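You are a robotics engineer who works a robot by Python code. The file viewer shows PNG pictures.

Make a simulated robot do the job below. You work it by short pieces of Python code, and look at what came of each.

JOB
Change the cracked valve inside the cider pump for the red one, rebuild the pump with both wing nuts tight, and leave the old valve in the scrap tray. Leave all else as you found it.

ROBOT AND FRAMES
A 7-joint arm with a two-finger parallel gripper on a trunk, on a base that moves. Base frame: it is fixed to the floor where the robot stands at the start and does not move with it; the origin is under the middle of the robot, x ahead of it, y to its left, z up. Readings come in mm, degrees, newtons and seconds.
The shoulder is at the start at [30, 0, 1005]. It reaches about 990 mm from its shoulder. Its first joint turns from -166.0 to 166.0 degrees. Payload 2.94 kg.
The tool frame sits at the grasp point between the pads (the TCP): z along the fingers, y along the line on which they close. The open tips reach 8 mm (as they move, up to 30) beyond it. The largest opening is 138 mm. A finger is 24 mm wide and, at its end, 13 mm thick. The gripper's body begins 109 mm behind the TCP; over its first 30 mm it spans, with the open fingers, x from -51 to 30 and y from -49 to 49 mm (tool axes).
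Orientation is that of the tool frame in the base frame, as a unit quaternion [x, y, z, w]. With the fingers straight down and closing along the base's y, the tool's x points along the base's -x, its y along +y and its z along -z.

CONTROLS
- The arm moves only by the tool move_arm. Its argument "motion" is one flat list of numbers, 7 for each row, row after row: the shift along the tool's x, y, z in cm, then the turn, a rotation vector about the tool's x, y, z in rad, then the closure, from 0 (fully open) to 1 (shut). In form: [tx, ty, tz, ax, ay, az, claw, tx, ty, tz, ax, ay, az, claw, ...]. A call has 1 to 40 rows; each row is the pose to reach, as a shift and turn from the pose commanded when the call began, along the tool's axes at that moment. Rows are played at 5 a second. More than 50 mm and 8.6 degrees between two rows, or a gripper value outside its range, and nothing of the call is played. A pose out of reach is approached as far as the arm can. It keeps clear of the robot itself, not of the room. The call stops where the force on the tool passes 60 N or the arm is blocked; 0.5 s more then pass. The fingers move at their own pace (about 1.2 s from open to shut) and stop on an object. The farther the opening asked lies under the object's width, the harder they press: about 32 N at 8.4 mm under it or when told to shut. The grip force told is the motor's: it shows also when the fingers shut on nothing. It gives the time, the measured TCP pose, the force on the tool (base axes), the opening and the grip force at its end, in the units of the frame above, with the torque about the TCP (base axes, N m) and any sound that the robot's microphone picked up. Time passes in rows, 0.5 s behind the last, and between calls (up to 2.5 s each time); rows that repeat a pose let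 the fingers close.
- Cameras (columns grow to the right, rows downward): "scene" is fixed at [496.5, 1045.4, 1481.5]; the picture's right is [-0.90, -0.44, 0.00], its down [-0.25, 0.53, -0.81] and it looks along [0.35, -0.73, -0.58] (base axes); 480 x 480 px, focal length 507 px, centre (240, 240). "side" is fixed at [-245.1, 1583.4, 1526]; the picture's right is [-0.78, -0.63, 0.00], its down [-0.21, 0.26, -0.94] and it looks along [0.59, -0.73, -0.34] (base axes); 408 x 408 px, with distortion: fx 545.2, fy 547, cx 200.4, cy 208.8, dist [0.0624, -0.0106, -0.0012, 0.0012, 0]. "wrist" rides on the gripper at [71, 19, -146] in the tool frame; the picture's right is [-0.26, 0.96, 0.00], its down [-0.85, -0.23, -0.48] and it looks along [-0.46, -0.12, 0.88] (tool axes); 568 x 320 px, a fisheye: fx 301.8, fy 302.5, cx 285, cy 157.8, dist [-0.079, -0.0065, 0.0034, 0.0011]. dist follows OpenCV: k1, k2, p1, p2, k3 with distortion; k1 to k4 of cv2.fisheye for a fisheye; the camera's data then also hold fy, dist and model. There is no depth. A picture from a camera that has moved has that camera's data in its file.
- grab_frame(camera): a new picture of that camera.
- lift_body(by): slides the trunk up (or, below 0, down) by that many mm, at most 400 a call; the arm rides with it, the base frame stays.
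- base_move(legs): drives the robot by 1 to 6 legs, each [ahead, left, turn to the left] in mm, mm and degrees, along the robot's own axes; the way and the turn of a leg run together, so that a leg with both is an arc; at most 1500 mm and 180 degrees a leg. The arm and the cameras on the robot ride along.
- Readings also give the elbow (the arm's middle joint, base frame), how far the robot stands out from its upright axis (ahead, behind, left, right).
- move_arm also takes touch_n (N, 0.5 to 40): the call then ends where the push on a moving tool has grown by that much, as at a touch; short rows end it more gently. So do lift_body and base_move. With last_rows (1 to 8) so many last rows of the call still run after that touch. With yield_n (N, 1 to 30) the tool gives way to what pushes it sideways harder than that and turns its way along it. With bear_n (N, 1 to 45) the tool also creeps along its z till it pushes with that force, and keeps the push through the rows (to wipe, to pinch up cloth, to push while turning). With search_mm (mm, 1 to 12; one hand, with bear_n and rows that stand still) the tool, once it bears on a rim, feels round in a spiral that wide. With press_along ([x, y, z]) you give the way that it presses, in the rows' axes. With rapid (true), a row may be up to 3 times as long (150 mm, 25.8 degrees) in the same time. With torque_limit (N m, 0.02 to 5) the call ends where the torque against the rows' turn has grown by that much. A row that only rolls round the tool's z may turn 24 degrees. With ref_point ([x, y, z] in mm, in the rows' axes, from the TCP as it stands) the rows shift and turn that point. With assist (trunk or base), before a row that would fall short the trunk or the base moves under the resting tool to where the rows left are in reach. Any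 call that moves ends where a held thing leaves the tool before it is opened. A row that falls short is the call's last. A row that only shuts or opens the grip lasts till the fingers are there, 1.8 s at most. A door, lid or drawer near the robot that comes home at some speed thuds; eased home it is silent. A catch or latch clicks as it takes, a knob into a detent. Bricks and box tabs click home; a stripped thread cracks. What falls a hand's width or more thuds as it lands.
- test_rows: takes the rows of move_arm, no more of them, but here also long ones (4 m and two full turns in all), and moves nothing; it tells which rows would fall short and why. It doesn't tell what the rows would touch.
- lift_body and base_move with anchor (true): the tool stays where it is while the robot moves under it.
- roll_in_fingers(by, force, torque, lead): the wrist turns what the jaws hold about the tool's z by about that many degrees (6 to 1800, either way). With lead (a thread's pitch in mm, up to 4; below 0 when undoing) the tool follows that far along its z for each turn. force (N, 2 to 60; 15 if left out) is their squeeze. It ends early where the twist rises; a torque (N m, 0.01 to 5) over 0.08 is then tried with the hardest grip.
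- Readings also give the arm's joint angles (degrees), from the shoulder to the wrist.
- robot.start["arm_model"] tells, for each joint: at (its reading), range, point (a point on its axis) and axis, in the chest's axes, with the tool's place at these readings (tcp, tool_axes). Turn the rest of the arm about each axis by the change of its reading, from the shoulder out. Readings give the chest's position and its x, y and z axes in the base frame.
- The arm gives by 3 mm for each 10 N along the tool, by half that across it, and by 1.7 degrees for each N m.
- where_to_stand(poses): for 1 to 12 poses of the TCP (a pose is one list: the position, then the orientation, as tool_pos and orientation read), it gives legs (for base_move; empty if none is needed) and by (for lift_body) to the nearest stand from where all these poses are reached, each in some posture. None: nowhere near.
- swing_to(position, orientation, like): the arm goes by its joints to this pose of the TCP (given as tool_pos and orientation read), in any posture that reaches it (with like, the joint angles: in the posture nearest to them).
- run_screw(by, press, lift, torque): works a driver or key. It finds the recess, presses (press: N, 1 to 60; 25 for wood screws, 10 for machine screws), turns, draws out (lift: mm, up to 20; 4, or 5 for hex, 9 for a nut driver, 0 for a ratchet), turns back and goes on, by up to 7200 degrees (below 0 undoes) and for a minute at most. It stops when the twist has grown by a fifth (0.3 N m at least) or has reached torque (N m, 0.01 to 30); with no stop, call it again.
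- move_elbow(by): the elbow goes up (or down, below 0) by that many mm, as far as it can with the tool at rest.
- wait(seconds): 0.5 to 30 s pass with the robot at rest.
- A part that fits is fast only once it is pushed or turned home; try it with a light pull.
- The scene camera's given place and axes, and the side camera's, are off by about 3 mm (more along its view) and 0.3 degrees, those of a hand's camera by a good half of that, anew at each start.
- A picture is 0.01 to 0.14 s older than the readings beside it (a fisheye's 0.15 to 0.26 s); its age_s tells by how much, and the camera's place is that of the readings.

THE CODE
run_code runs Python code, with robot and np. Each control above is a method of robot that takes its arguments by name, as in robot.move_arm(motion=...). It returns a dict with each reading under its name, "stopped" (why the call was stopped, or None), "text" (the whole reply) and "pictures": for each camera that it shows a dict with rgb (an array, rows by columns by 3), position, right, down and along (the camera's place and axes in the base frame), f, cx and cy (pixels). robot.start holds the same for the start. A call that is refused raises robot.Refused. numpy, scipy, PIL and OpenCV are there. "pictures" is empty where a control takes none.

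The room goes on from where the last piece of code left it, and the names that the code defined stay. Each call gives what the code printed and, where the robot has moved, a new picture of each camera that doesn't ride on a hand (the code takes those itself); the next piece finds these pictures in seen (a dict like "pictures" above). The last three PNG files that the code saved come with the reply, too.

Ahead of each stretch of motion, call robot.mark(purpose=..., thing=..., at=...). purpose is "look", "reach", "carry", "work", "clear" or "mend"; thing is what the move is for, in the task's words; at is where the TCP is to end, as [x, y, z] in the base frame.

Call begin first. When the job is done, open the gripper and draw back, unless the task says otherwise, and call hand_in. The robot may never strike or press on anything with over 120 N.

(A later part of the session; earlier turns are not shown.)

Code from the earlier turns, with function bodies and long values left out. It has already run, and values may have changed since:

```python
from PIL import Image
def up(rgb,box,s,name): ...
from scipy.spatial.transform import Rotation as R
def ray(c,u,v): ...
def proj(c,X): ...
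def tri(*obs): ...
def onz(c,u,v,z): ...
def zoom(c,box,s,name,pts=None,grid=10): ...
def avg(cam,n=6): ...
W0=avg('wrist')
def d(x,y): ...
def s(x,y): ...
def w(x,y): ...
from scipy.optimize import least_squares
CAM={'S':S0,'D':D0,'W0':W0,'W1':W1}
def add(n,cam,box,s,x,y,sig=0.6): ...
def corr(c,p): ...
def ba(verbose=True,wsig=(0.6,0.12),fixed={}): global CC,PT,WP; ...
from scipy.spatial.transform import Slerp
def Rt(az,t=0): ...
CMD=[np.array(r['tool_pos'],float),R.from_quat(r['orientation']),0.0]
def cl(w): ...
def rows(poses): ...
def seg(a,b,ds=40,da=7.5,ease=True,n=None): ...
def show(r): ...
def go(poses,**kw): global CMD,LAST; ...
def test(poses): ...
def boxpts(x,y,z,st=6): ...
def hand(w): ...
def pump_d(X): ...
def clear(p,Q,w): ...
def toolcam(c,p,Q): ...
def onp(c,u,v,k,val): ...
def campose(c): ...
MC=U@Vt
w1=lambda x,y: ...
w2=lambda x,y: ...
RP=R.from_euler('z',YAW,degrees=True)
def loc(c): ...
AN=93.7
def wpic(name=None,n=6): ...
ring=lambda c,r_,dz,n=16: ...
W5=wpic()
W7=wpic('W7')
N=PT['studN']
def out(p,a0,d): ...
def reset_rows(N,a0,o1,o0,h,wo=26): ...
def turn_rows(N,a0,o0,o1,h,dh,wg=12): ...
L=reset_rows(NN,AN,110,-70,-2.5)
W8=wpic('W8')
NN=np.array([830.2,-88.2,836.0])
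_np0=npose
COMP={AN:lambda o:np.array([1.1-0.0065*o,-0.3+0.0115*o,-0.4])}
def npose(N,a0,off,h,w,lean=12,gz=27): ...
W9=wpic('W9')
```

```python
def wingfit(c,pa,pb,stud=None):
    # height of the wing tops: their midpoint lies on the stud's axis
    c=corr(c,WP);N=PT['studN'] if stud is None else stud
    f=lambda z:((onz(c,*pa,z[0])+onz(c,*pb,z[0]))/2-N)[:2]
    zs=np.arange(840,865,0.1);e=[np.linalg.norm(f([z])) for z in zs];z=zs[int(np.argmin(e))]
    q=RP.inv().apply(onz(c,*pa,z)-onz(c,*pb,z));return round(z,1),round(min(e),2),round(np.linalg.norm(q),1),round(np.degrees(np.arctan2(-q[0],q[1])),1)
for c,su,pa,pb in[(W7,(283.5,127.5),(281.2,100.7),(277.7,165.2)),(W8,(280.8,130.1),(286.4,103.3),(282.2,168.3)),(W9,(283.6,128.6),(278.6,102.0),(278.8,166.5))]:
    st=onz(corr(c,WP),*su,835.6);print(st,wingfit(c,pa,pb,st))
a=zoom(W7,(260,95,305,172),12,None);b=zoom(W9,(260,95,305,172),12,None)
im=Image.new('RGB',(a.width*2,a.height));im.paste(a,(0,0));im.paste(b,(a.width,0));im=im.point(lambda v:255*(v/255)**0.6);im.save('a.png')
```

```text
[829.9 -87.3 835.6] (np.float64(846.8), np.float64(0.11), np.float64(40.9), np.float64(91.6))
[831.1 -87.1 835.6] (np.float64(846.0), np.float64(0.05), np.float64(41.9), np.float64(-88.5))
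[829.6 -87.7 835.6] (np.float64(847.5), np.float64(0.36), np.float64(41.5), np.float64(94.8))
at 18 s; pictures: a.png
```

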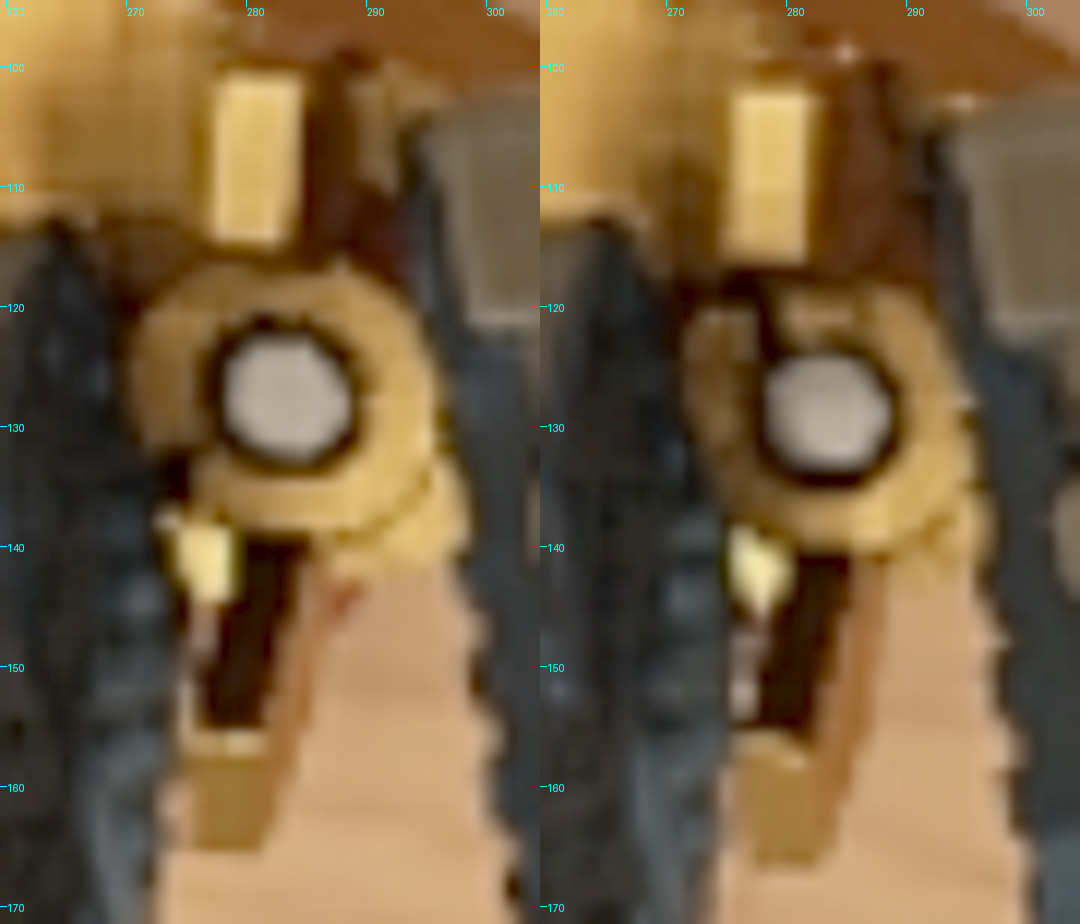

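```python
def reset_rows(N,a0,o1,o0,h1,h0,top,wo=26):
    sg=np.sign(o0-o1)
    L=[npose(N,a0,o1,h1,wo),out(npose(N,a0,o1,top-11,wo),a0,1),out(npose(N,a0,o1+sg*5,top,wo),a0,5)]
    n=int(np.ceil((abs(o0-o1)-10)/23.5))
    L+=[out(npose(N,a0,o,top,wo),a0,5) for o in np.linspace(o1+sg*5,o0-sg*5,n+1)[1:]]
    L+=[out(npose(N,a0,o0,top-9,wo),a0,1),npose(N,a0,o0,h0+5,wo),npose(N,a0,o0,h0,wo)]
    return L
def gam(c,box,s,name,pts=None,g=0.6):
    im=zoom(c,box,s,None,pts).point(lambda v:255*(v/255)**g)
    if name: im.save(name)
    return im
def side_by(ims,name):
    im=Image.new('RGB',(sum(i.width for i in ims),max(i.height for i in ims)));x=0
    for i in ims: im.paste(i,(x,0));x+=i.width
    im.save(name)
go(reset_rows(NN,AN,110,-68,-1.5,-4,22.5)+turn_rows(NN,AN,-68,110,-4,1.5))
W10=wpic()
side_by([gam(W9,(260,95,305,172),12,None),gam(W10,(260,95,305,172),12,None)],'a.png')
```

```text
t 25.1 stop None pos [828.8, -83.7, 860.3] err [-0.7 -0.1 -0. ] [0.3 0.2 0.1] F [-0.7, 0.0, 3.7] T [0.11, -0.05, -0.04] w 16.8 g 14.3 J [-3.4, 37.5, 9.2, 82.7, -19.4, 63.0, -4.0] trunk [-225.0, 229.0]
    joints allow a turn about the tool's z of: [220.0, -190.0]
campose [828.7 -83.7 860.3] err [-0.8 -0.1 -0. ] [0.25 0.06 0.06]
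at 25 s; pictures: scene, side, a.png
```

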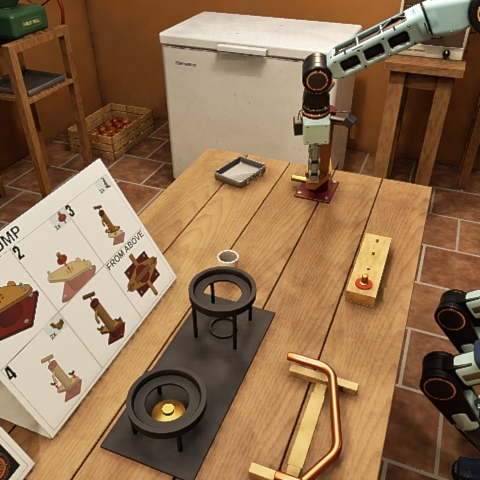

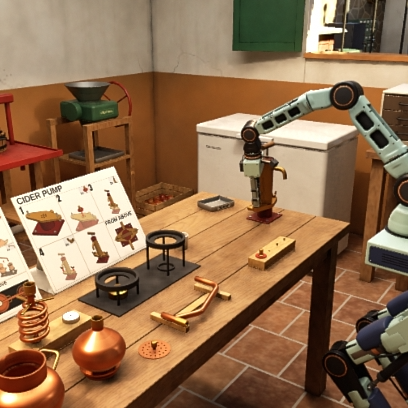

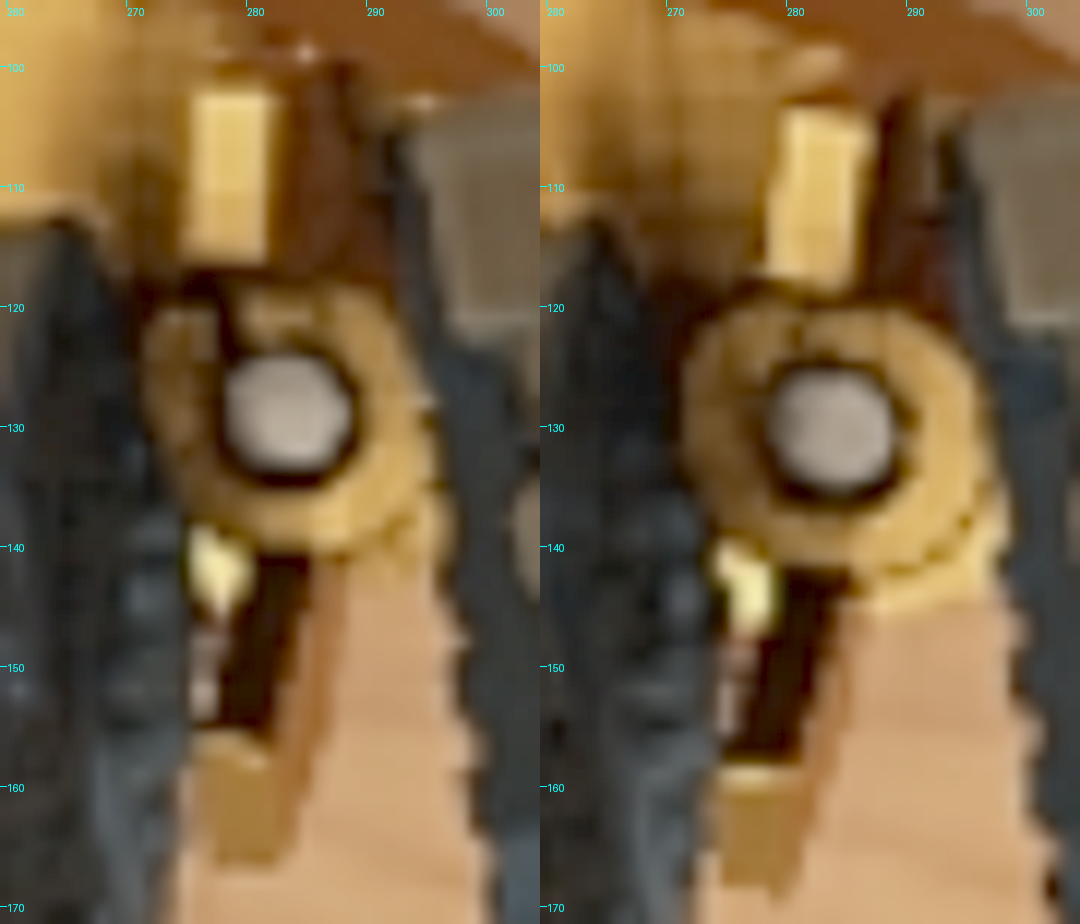

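```python
def wf(c,su,pa,pb,zs=835.6):
    st=onz(corr(c,WP),*su,zs);print(st,[float(v) for v in wingfit(c,pa,pb,st)])
wf(W10,(283.9,130.3),(283.3,103.6),(277.5,168.6))
go(reset_rows(NN,AN,110,-70,-2.5,-4,23)+turn_rows(NN,AN,-70,110,-4,3.5))
W11=wpic()
side_by([gam(W10,(260,95,305,172),12,None),gam(W11,(260,95,305,172),12,None)],'a.png')
```

```text
[830.3 -88.8 835.6] [846.9, 0.2, 41.9, 89.9]
t 30.9 stop None pos [829.7, -81.9, 863.2] err [0.2 1.7 0.9] [ 0.3 -0.   0.1] F [0.0, -1.1, 2.4] T [0.13, -0.04, -0.06] w 16.8 g 14.1 J [-1.8, 37.5, 11.6, 82.8, -20.9, 63.4, -2.9] trunk [-225.0, 229.0]
    joints allow a turn about the tool's z of: [220.0, -190.0]
campose [828.1 -83.9 861.7] err [-1.4 -0.4 -0.6] [ 0.41  0.07 -0.12]
at 31 s; pictures: scene, side, a.png
```

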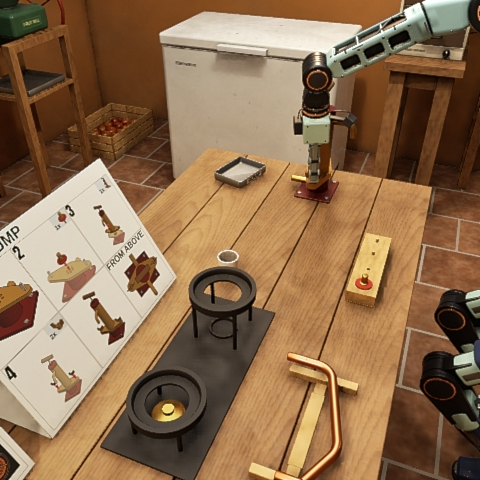

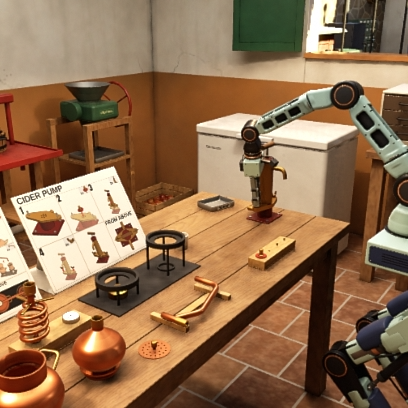

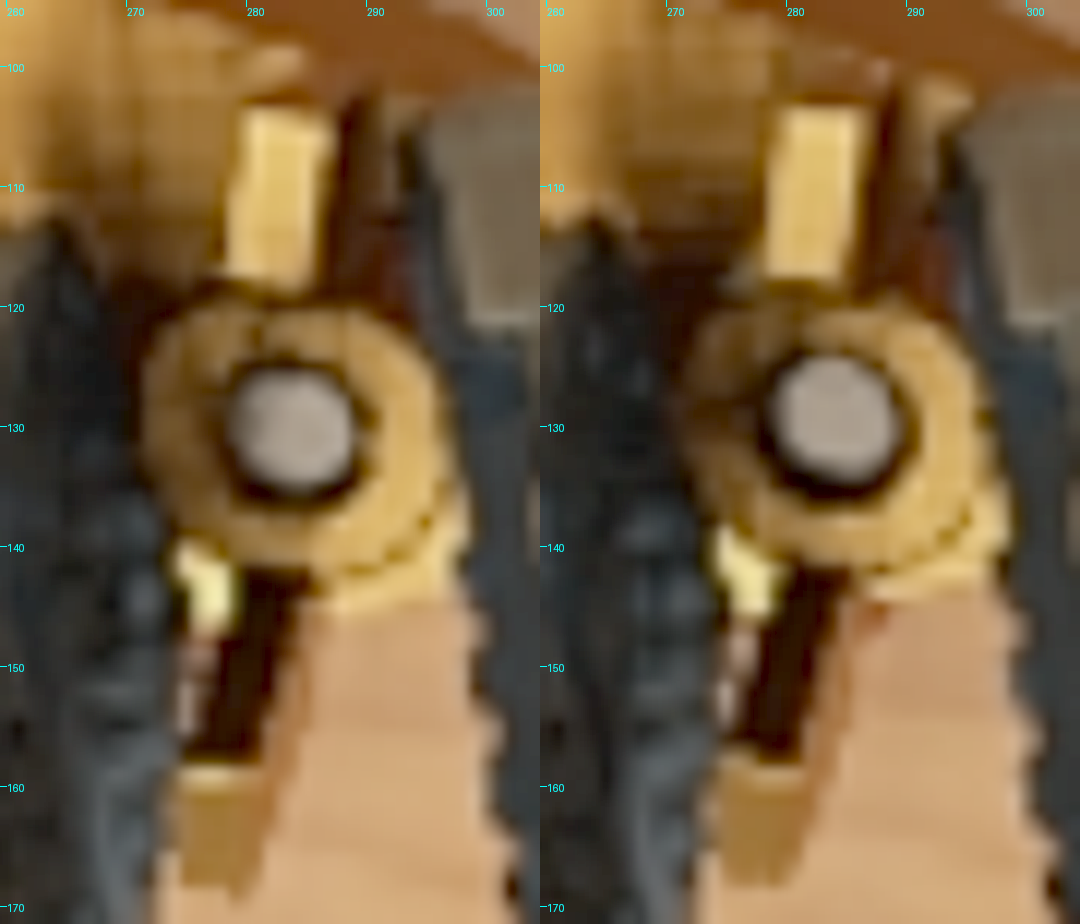

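```python
wf(W11,(284.1,129.3),(283,103.2),(277.3,168.3))
go([npose(NN,AN,110,2.5,12)])
W12=wpic()
side_by([gam(W11,(260,95,305,172),12,None),gam(W12,(260,95,305,172),12,None)],'a.png')
```

```text
[829.6 -89.2 835.6] [848.0, 0.16, 42.0, 89.7]
t 31.2 stop None pos [829.8, -81.9, 863.3] err [ 0.3  1.7 -2. ] [ 0.4  0.1 -0.2] F [-1.4, -1.6, -3.1] T [0.09, 0.01, -0.06] w 16.8 g 13.4 J [-1.8, 37.6, 11.6, 82.5, -20.8, 63.7, -2.9] trunk [-225.0, 229.0]
    joints allow a turn about the tool's z of: [220.0, -190.0]
campose [829.1 -84.  863.2] err [-0.4 -0.4 -2.1] [ 0.2   0.23 -0.22]
at 31 s; pictures: scene, side, a.png
```

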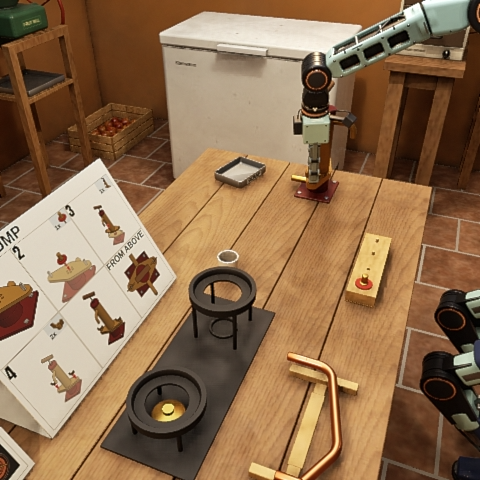

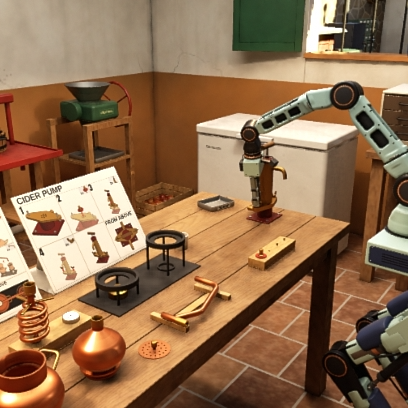

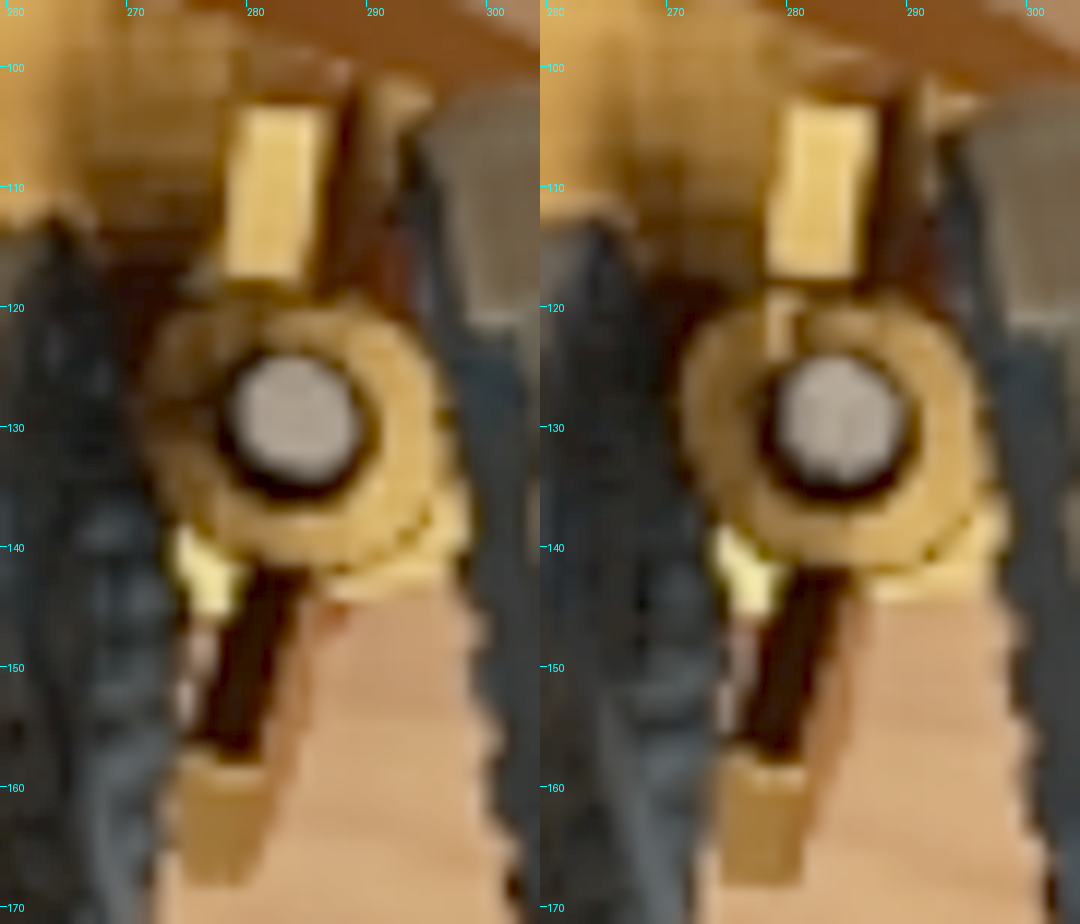

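```python
turns=1.75;PITCH=1.35;hcur=2.5
def undo(N,a0,o0,o1,nmax):
    global turns,hcur
    pics=[]
    for i in range(nmax):
        rise=PITCH*turns;h0=-5.8+rise
        L=reset_rows(N,a0,o1,o0,hcur-2,h0,21+rise)+turn_rows(N,a0,o0,o1,h0,3)+[npose(N,a0,o1,h0+7.5,12)]
        r=go(L);turns+=0.5;hcur=h0+7.5
        c=wpic();pics.append(c)
        print('turns',turns,'Fz',r['contact_force'][2])
        if r['stopped'] or r['contact_force'][2]>-2 or r['gripper_width']<15.8: break
    side_by([gam(c,(260,95,305,172),8,None) for c in pics],'a.png')
    return pics
pics=undo(NN,AN,-70,110,3)
```

```text
t 36.9 stop None pos [828.9, -83.0, 864.2] err [-0.6  0.6 -2.7] [ 0.5  0.  -0. ] F [3.1, 1.4, -5.0] T [0.2, -0.02, -0.04] w 16.8 g 13.9 J [-1.5, 37.2, 11.9, 82.8, -20.8, 63.6, -3.1] trunk [-225.0, 229.0]
    joints allow a turn about the tool's z of: [220.0, -190.0]
campose [827.5 -82.8 863.6] err [-1.9  0.8 -3.3] [ 0.54  0.   -0.04]
turns 2.25 Fz -5.0
t 42.5 stop None pos [829.5, -82.5, 864.6] err [ 0.   1.1 -2.9] [ 0.5  0.3 -0.1] F [-0.3, 0.8, -4.5] T [0.18, 0.03, 0.01] w 16.8 g 14.0 J [0.5, 37.8, 15.0, 82.2, -22.8, 64.7, -1.8] trunk [-225.0, 229.0]
    joints allow a turn about the tool's z of: [220.0, -190.0]
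campose [829.  -82.9 864.1] err [-0.5  0.7 -3.4] [ 0.48  0.35 -0.15]
turns 2.75 Fz -4.5
t 48.8 stop None pos [828.9, -83.3, 864.2] err [-0.6  0.3 -4. ] [0.1 0.5 0. ] F [-2.7, -1.0, -7.4] T [0.1, 0.07, -0.01] w 16.5 g 13.4 J [1.0, 38.0, 15.9, 81.9, -23.6, 65.4, -1.3] trunk [-225.0, 229.0]
    joints allow a turn about the tool's z of: [220.0, -190.0]
campose [829.5 -82.9 864.9] err [ 0.   0.7 -3.3] [ 0.26  0.59 -0.1 ]
turns 3.25 Fz -7.4
at 49 s; pictures: scene, side, a.png
```

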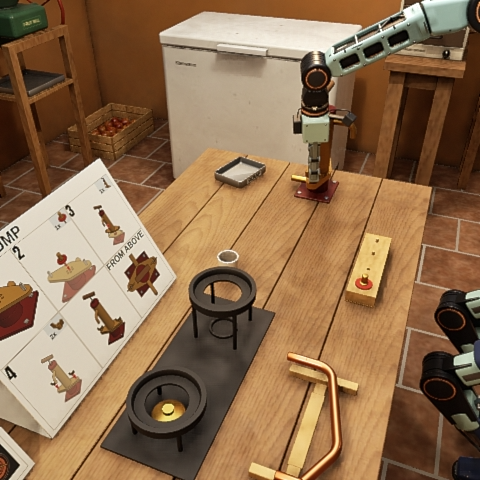

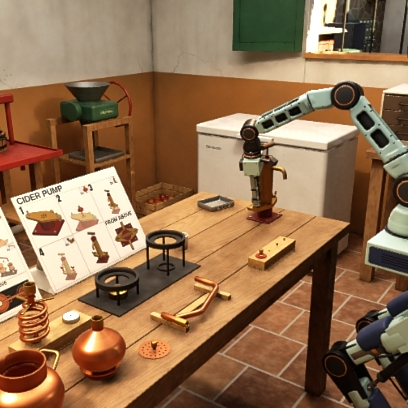

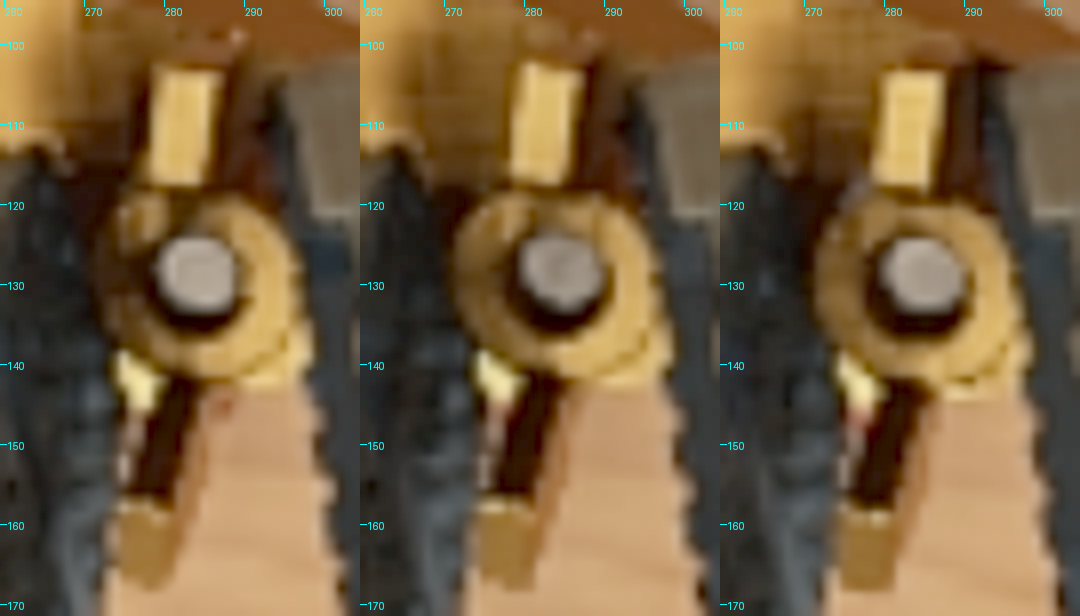

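```python
wf(pics[-1],(285,128.8),(283.5,103),(277.3,168.3))
PITCH=1.0
pics=undo(NN,AN,-70,110,4)
```

```text
[831.7 -88.1 835.6] [849.4, 0.05, 42.5, 89.4]
t 55.1 stop None pos [829.2, -84.1, 862.7] err [-0.3 -0.5 -5.1] [0.4 0.5 0. ] F [1.0, 0.1, -6.7] T [0.2, 0.0, 0.03] w 16.7 g 16.2 J [2.7, 38.2, 18.4, 82.3, -25.1, 65.2, -0.4] trunk [-225.0, 229.0]
    joints allow a turn about the tool's z of: [220.0, -190.0]
campose [828.8 -82.6 863.9] err [-0.7  0.9 -3.8] [0.34 0.48 0.  ]
turns 3.75 Fz -6.7
t 60.6 stop None pos [831.7, -80.4, 866.1] err [ 2.2  3.2 -2.2] [ 0.2 -0.3 -0.1] F [4.6, 0.1, -1.5] T [0.05, -0.14, 0.01] w 16.0 g 14.2 J [3.3, 38.1, 19.8, 82.3, -26.4, 65.3, 0.9] trunk [-225.0, 229.0]
    joints allow a turn about the tool's z of: [220.0, -190.0]
campose [830.3 -81.9 866.3] err [ 0.8  1.6 -2. ] [ 0.16 -0.22 -0.2 ]
turns 4.25 Fz -1.5
at 61 s; pictures: scene, side, a.png
```

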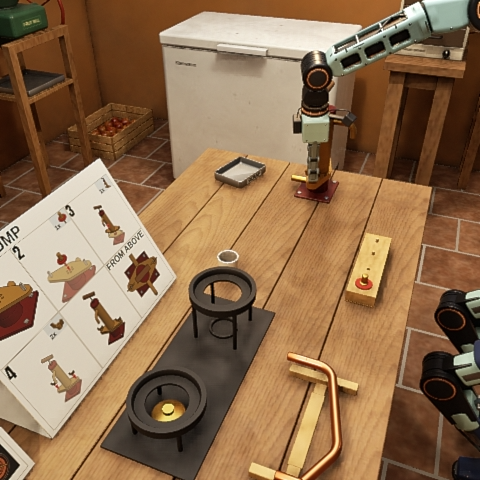

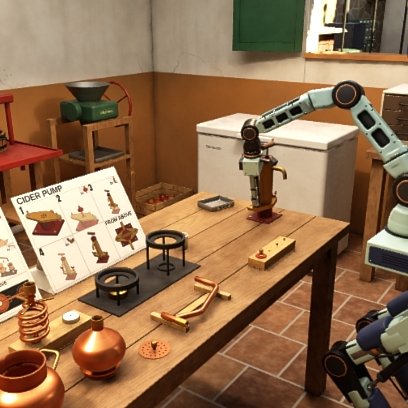

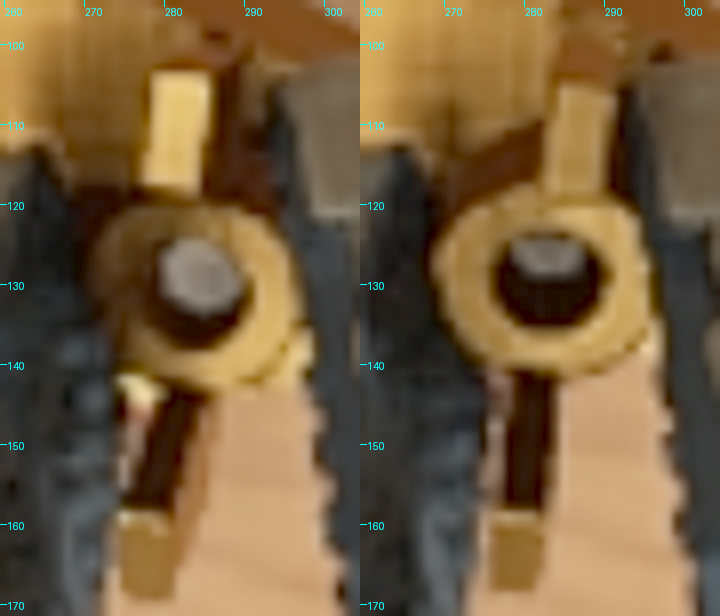

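```python
robot.mark(purpose='carry',thing='near wing nut',at=[617,108,825])
p,Q,_=CMD;zt=-Q.apply([0,0,1]);p=p+[0.8,0.5,-1]
L=[[p,Q,cl(6)],[p+zt*4,Q,cl(6)],[p+zt*10,Q,cl(6)],[p+zt*20+[0,3,0],Q,cl(6)],[p+zt*30+[0,10,0],Q,cl(6)]]
print([round(clear(a,b,17)) for a,b,c in L])
go(L)
W13=wpic('W13')
gam(W13,(245,70,325,180),10,'a.png',g=0.7)
```

```text
[14, 14, 14, 17, 23]
t 62.0 stop None pos [830.1, -68.3, 898.0] err [ 0.2 -1.5  1.4] [-0.1  0.2 -0. ] F [1.1, 0.6, 0.7] T [-0.05, 0.01, -0.06] w 16.0 g 31.8 J [1.8, 36.9, 20.3, 79.1, -25.4, 70.3, 0.7] trunk [-225.0, 229.0]
    joints allow a turn about the tool's z of: [220.0, -190.0]
campose [829.7 -67.2 898.5] err [-0.1 -0.4  1.9] [-0.08  0.22 -0.16]
at 62 s; pictures: scene, side, a.png
```

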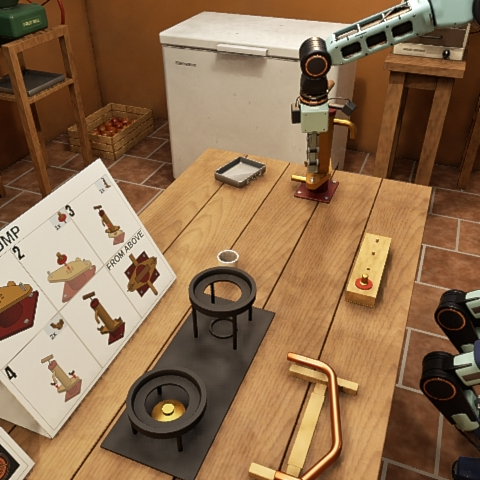

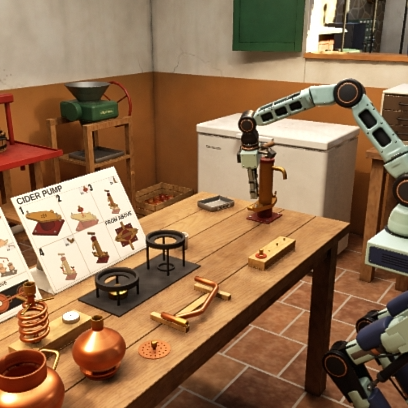

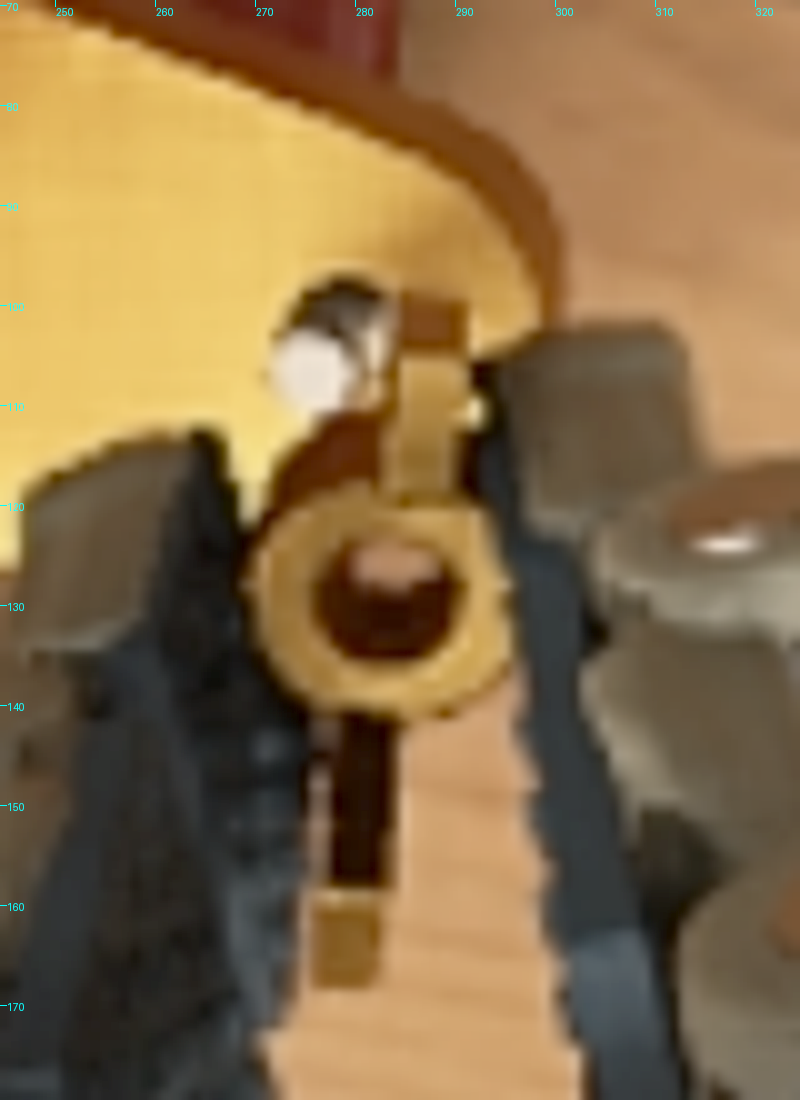

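```python
del CAM['W13']
TCAM=dict(W0);TCAM['position']=np.array([71,19,-146.]);TCAM['right'],TCAM['down'],TCAM['along']=MC.T
def tcam(): return corr(TCAM,WP)
# calibrate the wing outline on earlier pictures (nut upright, 0.25 mm up)
for c,su,pts in [(W7,(283.5,127.5),[(281.2,100.7),(280.2,114.7),(278.2,155.4),(277.7,165.2)]),(W8,(280.8,130.1),[(286.4,103.3),(286.4,117.5),(283.5,158.3),(282.2,168.3)]),(W5,(284,128.6),[(274.7,108.7),(277.5,122),(290.7,156.2)])]:
    cc=corr(c,WP);st=onz(cc,*su,835.6)
    for z in (10,11,12): print(z,[float(np.linalg.norm((onz(cc,*p_,835.6+z)-st)[:2]).round(1)) for p_ in pts])
NM=np.array([[0,0,0],[0,21.1,11],[0,13.3,11],[0,-13.3,11],[0,-21.1,11],[0,0,-11.]])
def nutfit(px,c=None,show=True):
    # nut frame -> tool frame; nut z up is tool -z
    idx=[i for i,p_ in enumerate(px) if p_ is not None];P_=np.array([px[i] for i in idx])
    R0=R.from_matrix(np.array([[0,1,0],[1,0,0],[0,0,-1.]]).T)
    def f(x):
        Q=R.from_rotvec(np.radians(x[3:]))*R0
        w=np.array([0.35,.35,.35,.35,.35,.7])[idx]
        return np.r_[((proj(tcam(),Q.apply(NM[idx])+x[:3])-P_)/w[:,None]).ravel(),x[1]/0.7,(x[2]-23)/3,x[0]/3]
    s_=least_squares(f,[0,0,23,0,0,0]);x=s_.x;Q=R.from_rotvec(np.radians(x[3:]))*R0
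    sd=np.sqrt(np.diag(np.linalg.inv(s_.jac.T@s_.jac)))
    print('nut top',x[:3].round(1),'rot',x[3:].round(1),'sd',sd.round(1),'axis',Q.apply([0,0,1]).round(3),'bottom',(Q.apply([0,0,-11])+x[:3]).round(1),'res',s_.fun.round(1))
    return x[:3],Q
np_,nQ=nutfit([(283.3,129.3),(287.7,104.6),(286.3,119.3),(279.2,158.4),(278.8,168.2),(283.8,121.8)])
rg=lambda r_,z:[[r_*np.cos(a),r_*np.sin(a),z] for a in np.linspace(0,6.283,16,endpoint=False)]
gam(W13,(260,90,305,175),12,'a.png',pts=proj(tcam(),nQ.apply(np.vstack([NM,rg(8.3,0),rg(4.4,0),rg(4.4,-11),rg(8.3,-11)]))+np_),g=0.7)
```

```text
10 [20.1, 11.7, 14.3, 21.1]
11 [20.4, 12.1, 13.7, 20.5]
12 [20.7, 12.5, 13.3, 19.9]
10 [20.9, 12.3, 14.1, 21.2]
11 [21.2, 12.7, 13.6, 20.6]
12 [21.5, 13.0, 13.0, 19.9]
10 [20.8, 12.1, 14.1]
11 [21.4, 12.7, 13.3]
12 [22.0, 13.4, 12.4]
nut top [ 1.1 -0.2 21.1] rot [-1.7  5.7 22.9] sd [0.6 0.2 1.3 0.9 0.8 0.3] axis [-0.091 -0.048 -0.995] bottom [ 2.1  0.3 32. ] res [ 0.1  0.7  0.5  2.5 -1.1 -2.9  2.  -0.9 -1.4  1.1  0.  -0.9 -0.3 -0.6
  0.4]
at 62 s; pictures: a.png
```

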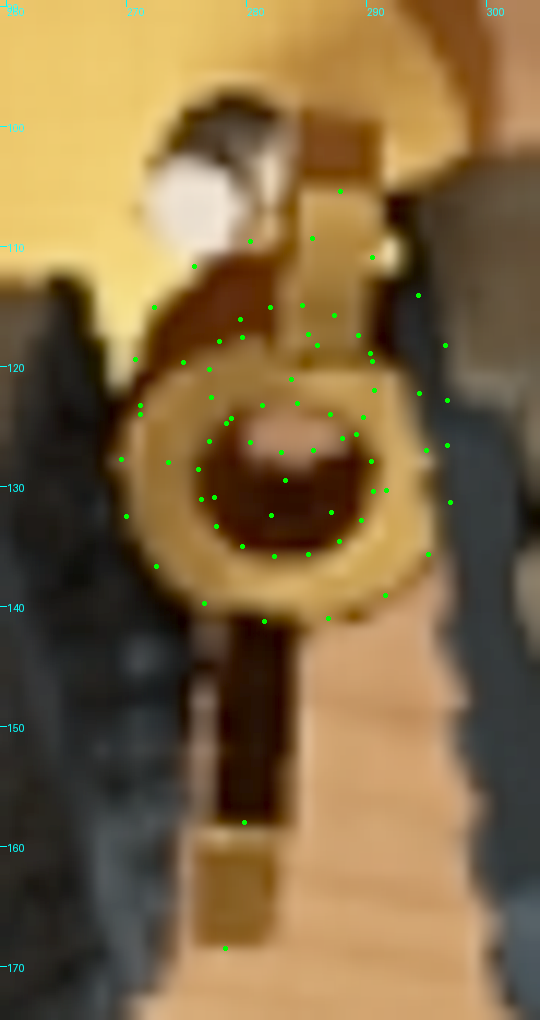

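```python
NM=np.array([[0,0,0],[0,20.7,11.3],[0,12.9,11.3],[0,-12.9,11.3],[0,-20.7,11.3],[0,0,-10.]])
np_,nQ=nutfit([(283.3,129.3),(287.7,104.6),(286.3,119.3),(279.2,158.4),(278.8,168.2),(283.8,121.8)])
def upright(Q,axis_tool):
    a=Q.apply(axis_tool);v=np.cross(a,[0,0,1]);return R.from_rotvec(v/np.linalg.norm(v)*np.arccos(a[2]/np.linalg.norm(a)))*Q
nb=nQ.apply([0,0,-10])+np_
Qp=upright(Rt(204,0),nQ.apply([0,0,1]))
print(PT['peg2'],PT['peg1'],PT['c3'])
tgt=[PT['peg2']+[0,0,14]-Qp.apply(nb),Qp,cl(6)]
from scipy.interpolate import CubicSpline
def curve(pts,ds=42,da=7.5):
    # smooth path through poses, eased at both ends
    P_=np.array([p[0] for p in pts],float);sl=Slerp(np.arange(len(pts)),R.concatenate([p[1] for p in pts]))
    d_=[max(np.linalg.norm(P_[i+1]-P_[i])/ds,np.degrees((pts[i][1].inv()*pts[i+1][1]).magnitude())/da,0.3) for i in range(len(pts)-1)]
    t=np.r_[0,np.cumsum(d_)]
    from scipy.interpolate import PchipInterpolator
    cs=PchipInterpolator(t,P_);n=int(np.ceil(t[-1]*1.3))
    while True:
        u=np.arange(0,n+1)/n;u=(0.35*u+0.65*(3*u*u-2*u**3))*t[-1];k=np.interp(u,t,np.arange(len(pts)))
        X=cs(u);Qs=sl(k)
        if np.linalg.norm(np.diff(X,axis=0),axis=1).max()<48 and np.degrees((Qs[:-1].inv()*Qs[1:]).magnitude()).max()<8.4: break
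        n+=1
    cc=np.interp(k,np.arange(len(pts)),[p[2] for p in pts])
    return [[X[i],Qs[i],float(cc[i])] for i in range(1,n+1)]
L=curve([CMD,[np.array([720,25,900.]),Rt(204,3),cl(6)],tgt])
print(len(L),[round(clear(a,b,17)) for a,b,c in L])
robot.mark(purpose='carry',thing='near wing nut',at=list(tgt[0]-[0,0,23]))
go(L+[tgt])
W14=wpic('W14')
zoom(W14,(0,0,568,320),2,'b.png',grid=50)
gam(W14,(245,70,325,180),10,'a.png',pts=proj(corr(W14,WP),PT['peg2']),g=0.8)
```

```text
nut top [ 1.9  0.  19.4] rot [-1.5  4.9 22.9] sd [0.6 0.2 1.3 0.9 0.8 0.3] axis [-0.078 -0.043 -0.996] bottom [ 2.8  0.5 30.3] res [ 0.1  0.3  0.5  2.4 -1.2 -2.4  2.1 -1.5 -1.4  1.3 -0.1  0.   0.  -1.2
  0.6]
[615.82114712 108.73080658 798.09615851] [619.18027218  56.95753808 798.16710658] [591.36237761  27.16520614 788.5732416 ]
9 [36, 56, 82, 110, 146, 186, 216, 238, 252]
t 64.2 stop None pos [613.5, 110.0, 840.0] err [-2.4  0.3 -1.5] [-0.3  0.   0. ] F [0.5, 0.5, -0.2] T [-0.03, 0.0, -0.01] w 16.0 g 32.1 J [-10.7, 17.7, 28.7, 120.8, -18.2, 41.3, 27.3] trunk [-225.0, 229.0]
    joints allow a turn about the tool's z of: [160.0, -240.0]
campose [613.5 110.3 839.8] err [-2.4  0.7 -1.8] [-0.18  0.1  -0.07]
at 64 s; pictures: scene, side, b.png, a.png
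```

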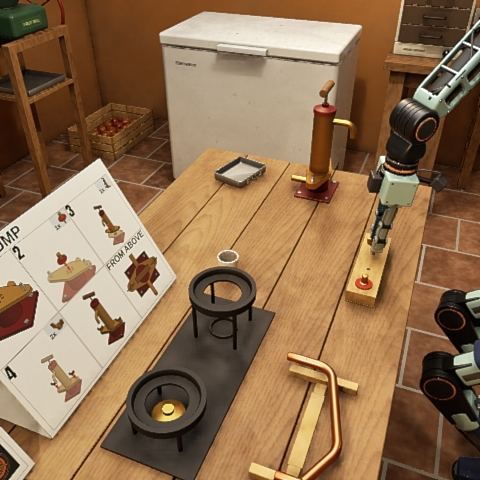

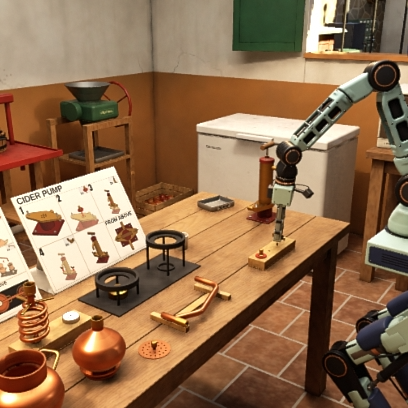

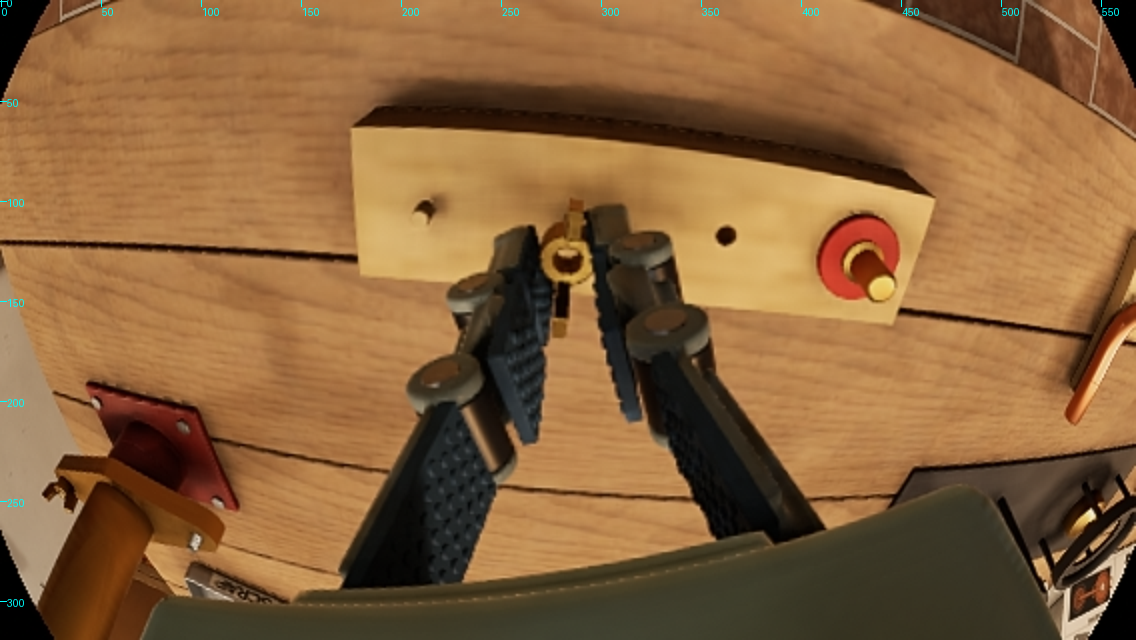

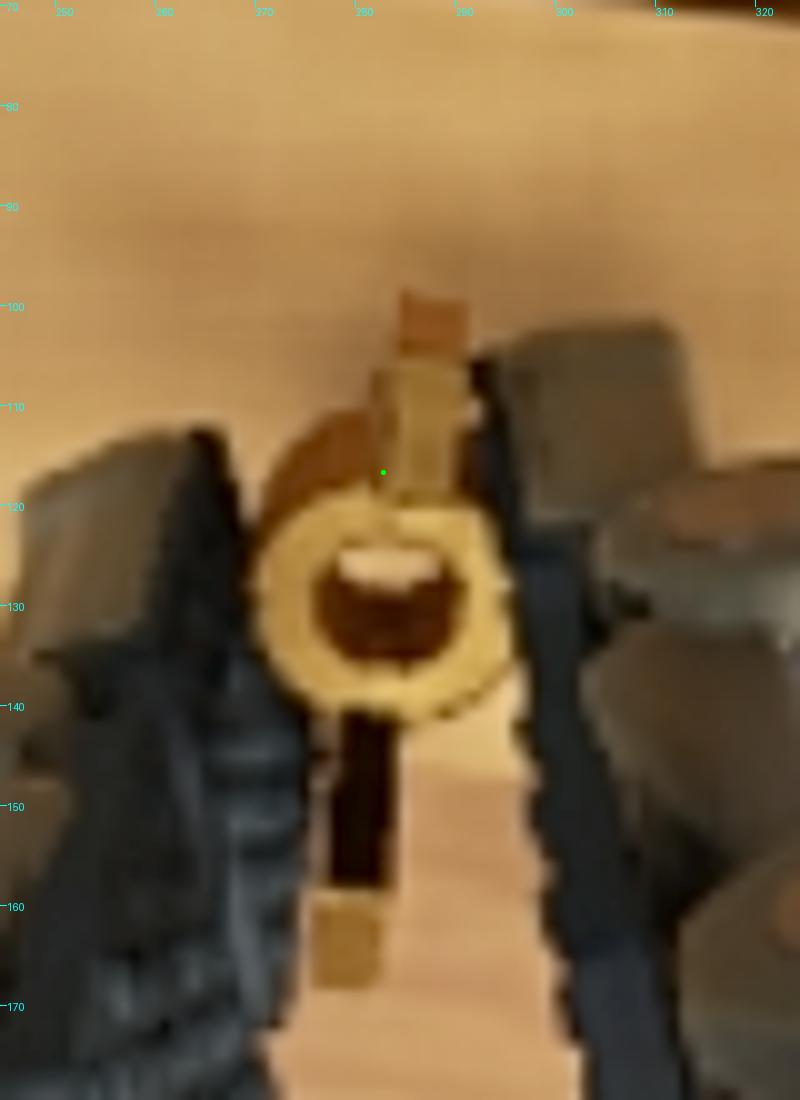

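```python
zoom(W14,(168,45,248,145),9,'a.png');zoom(W14,(345,75,475,170),8,'b.png');zoom(W14,(15,180,125,300),8,'c.png')
```

```text
at 64 s; pictures: a.png, b.png, c.png
```

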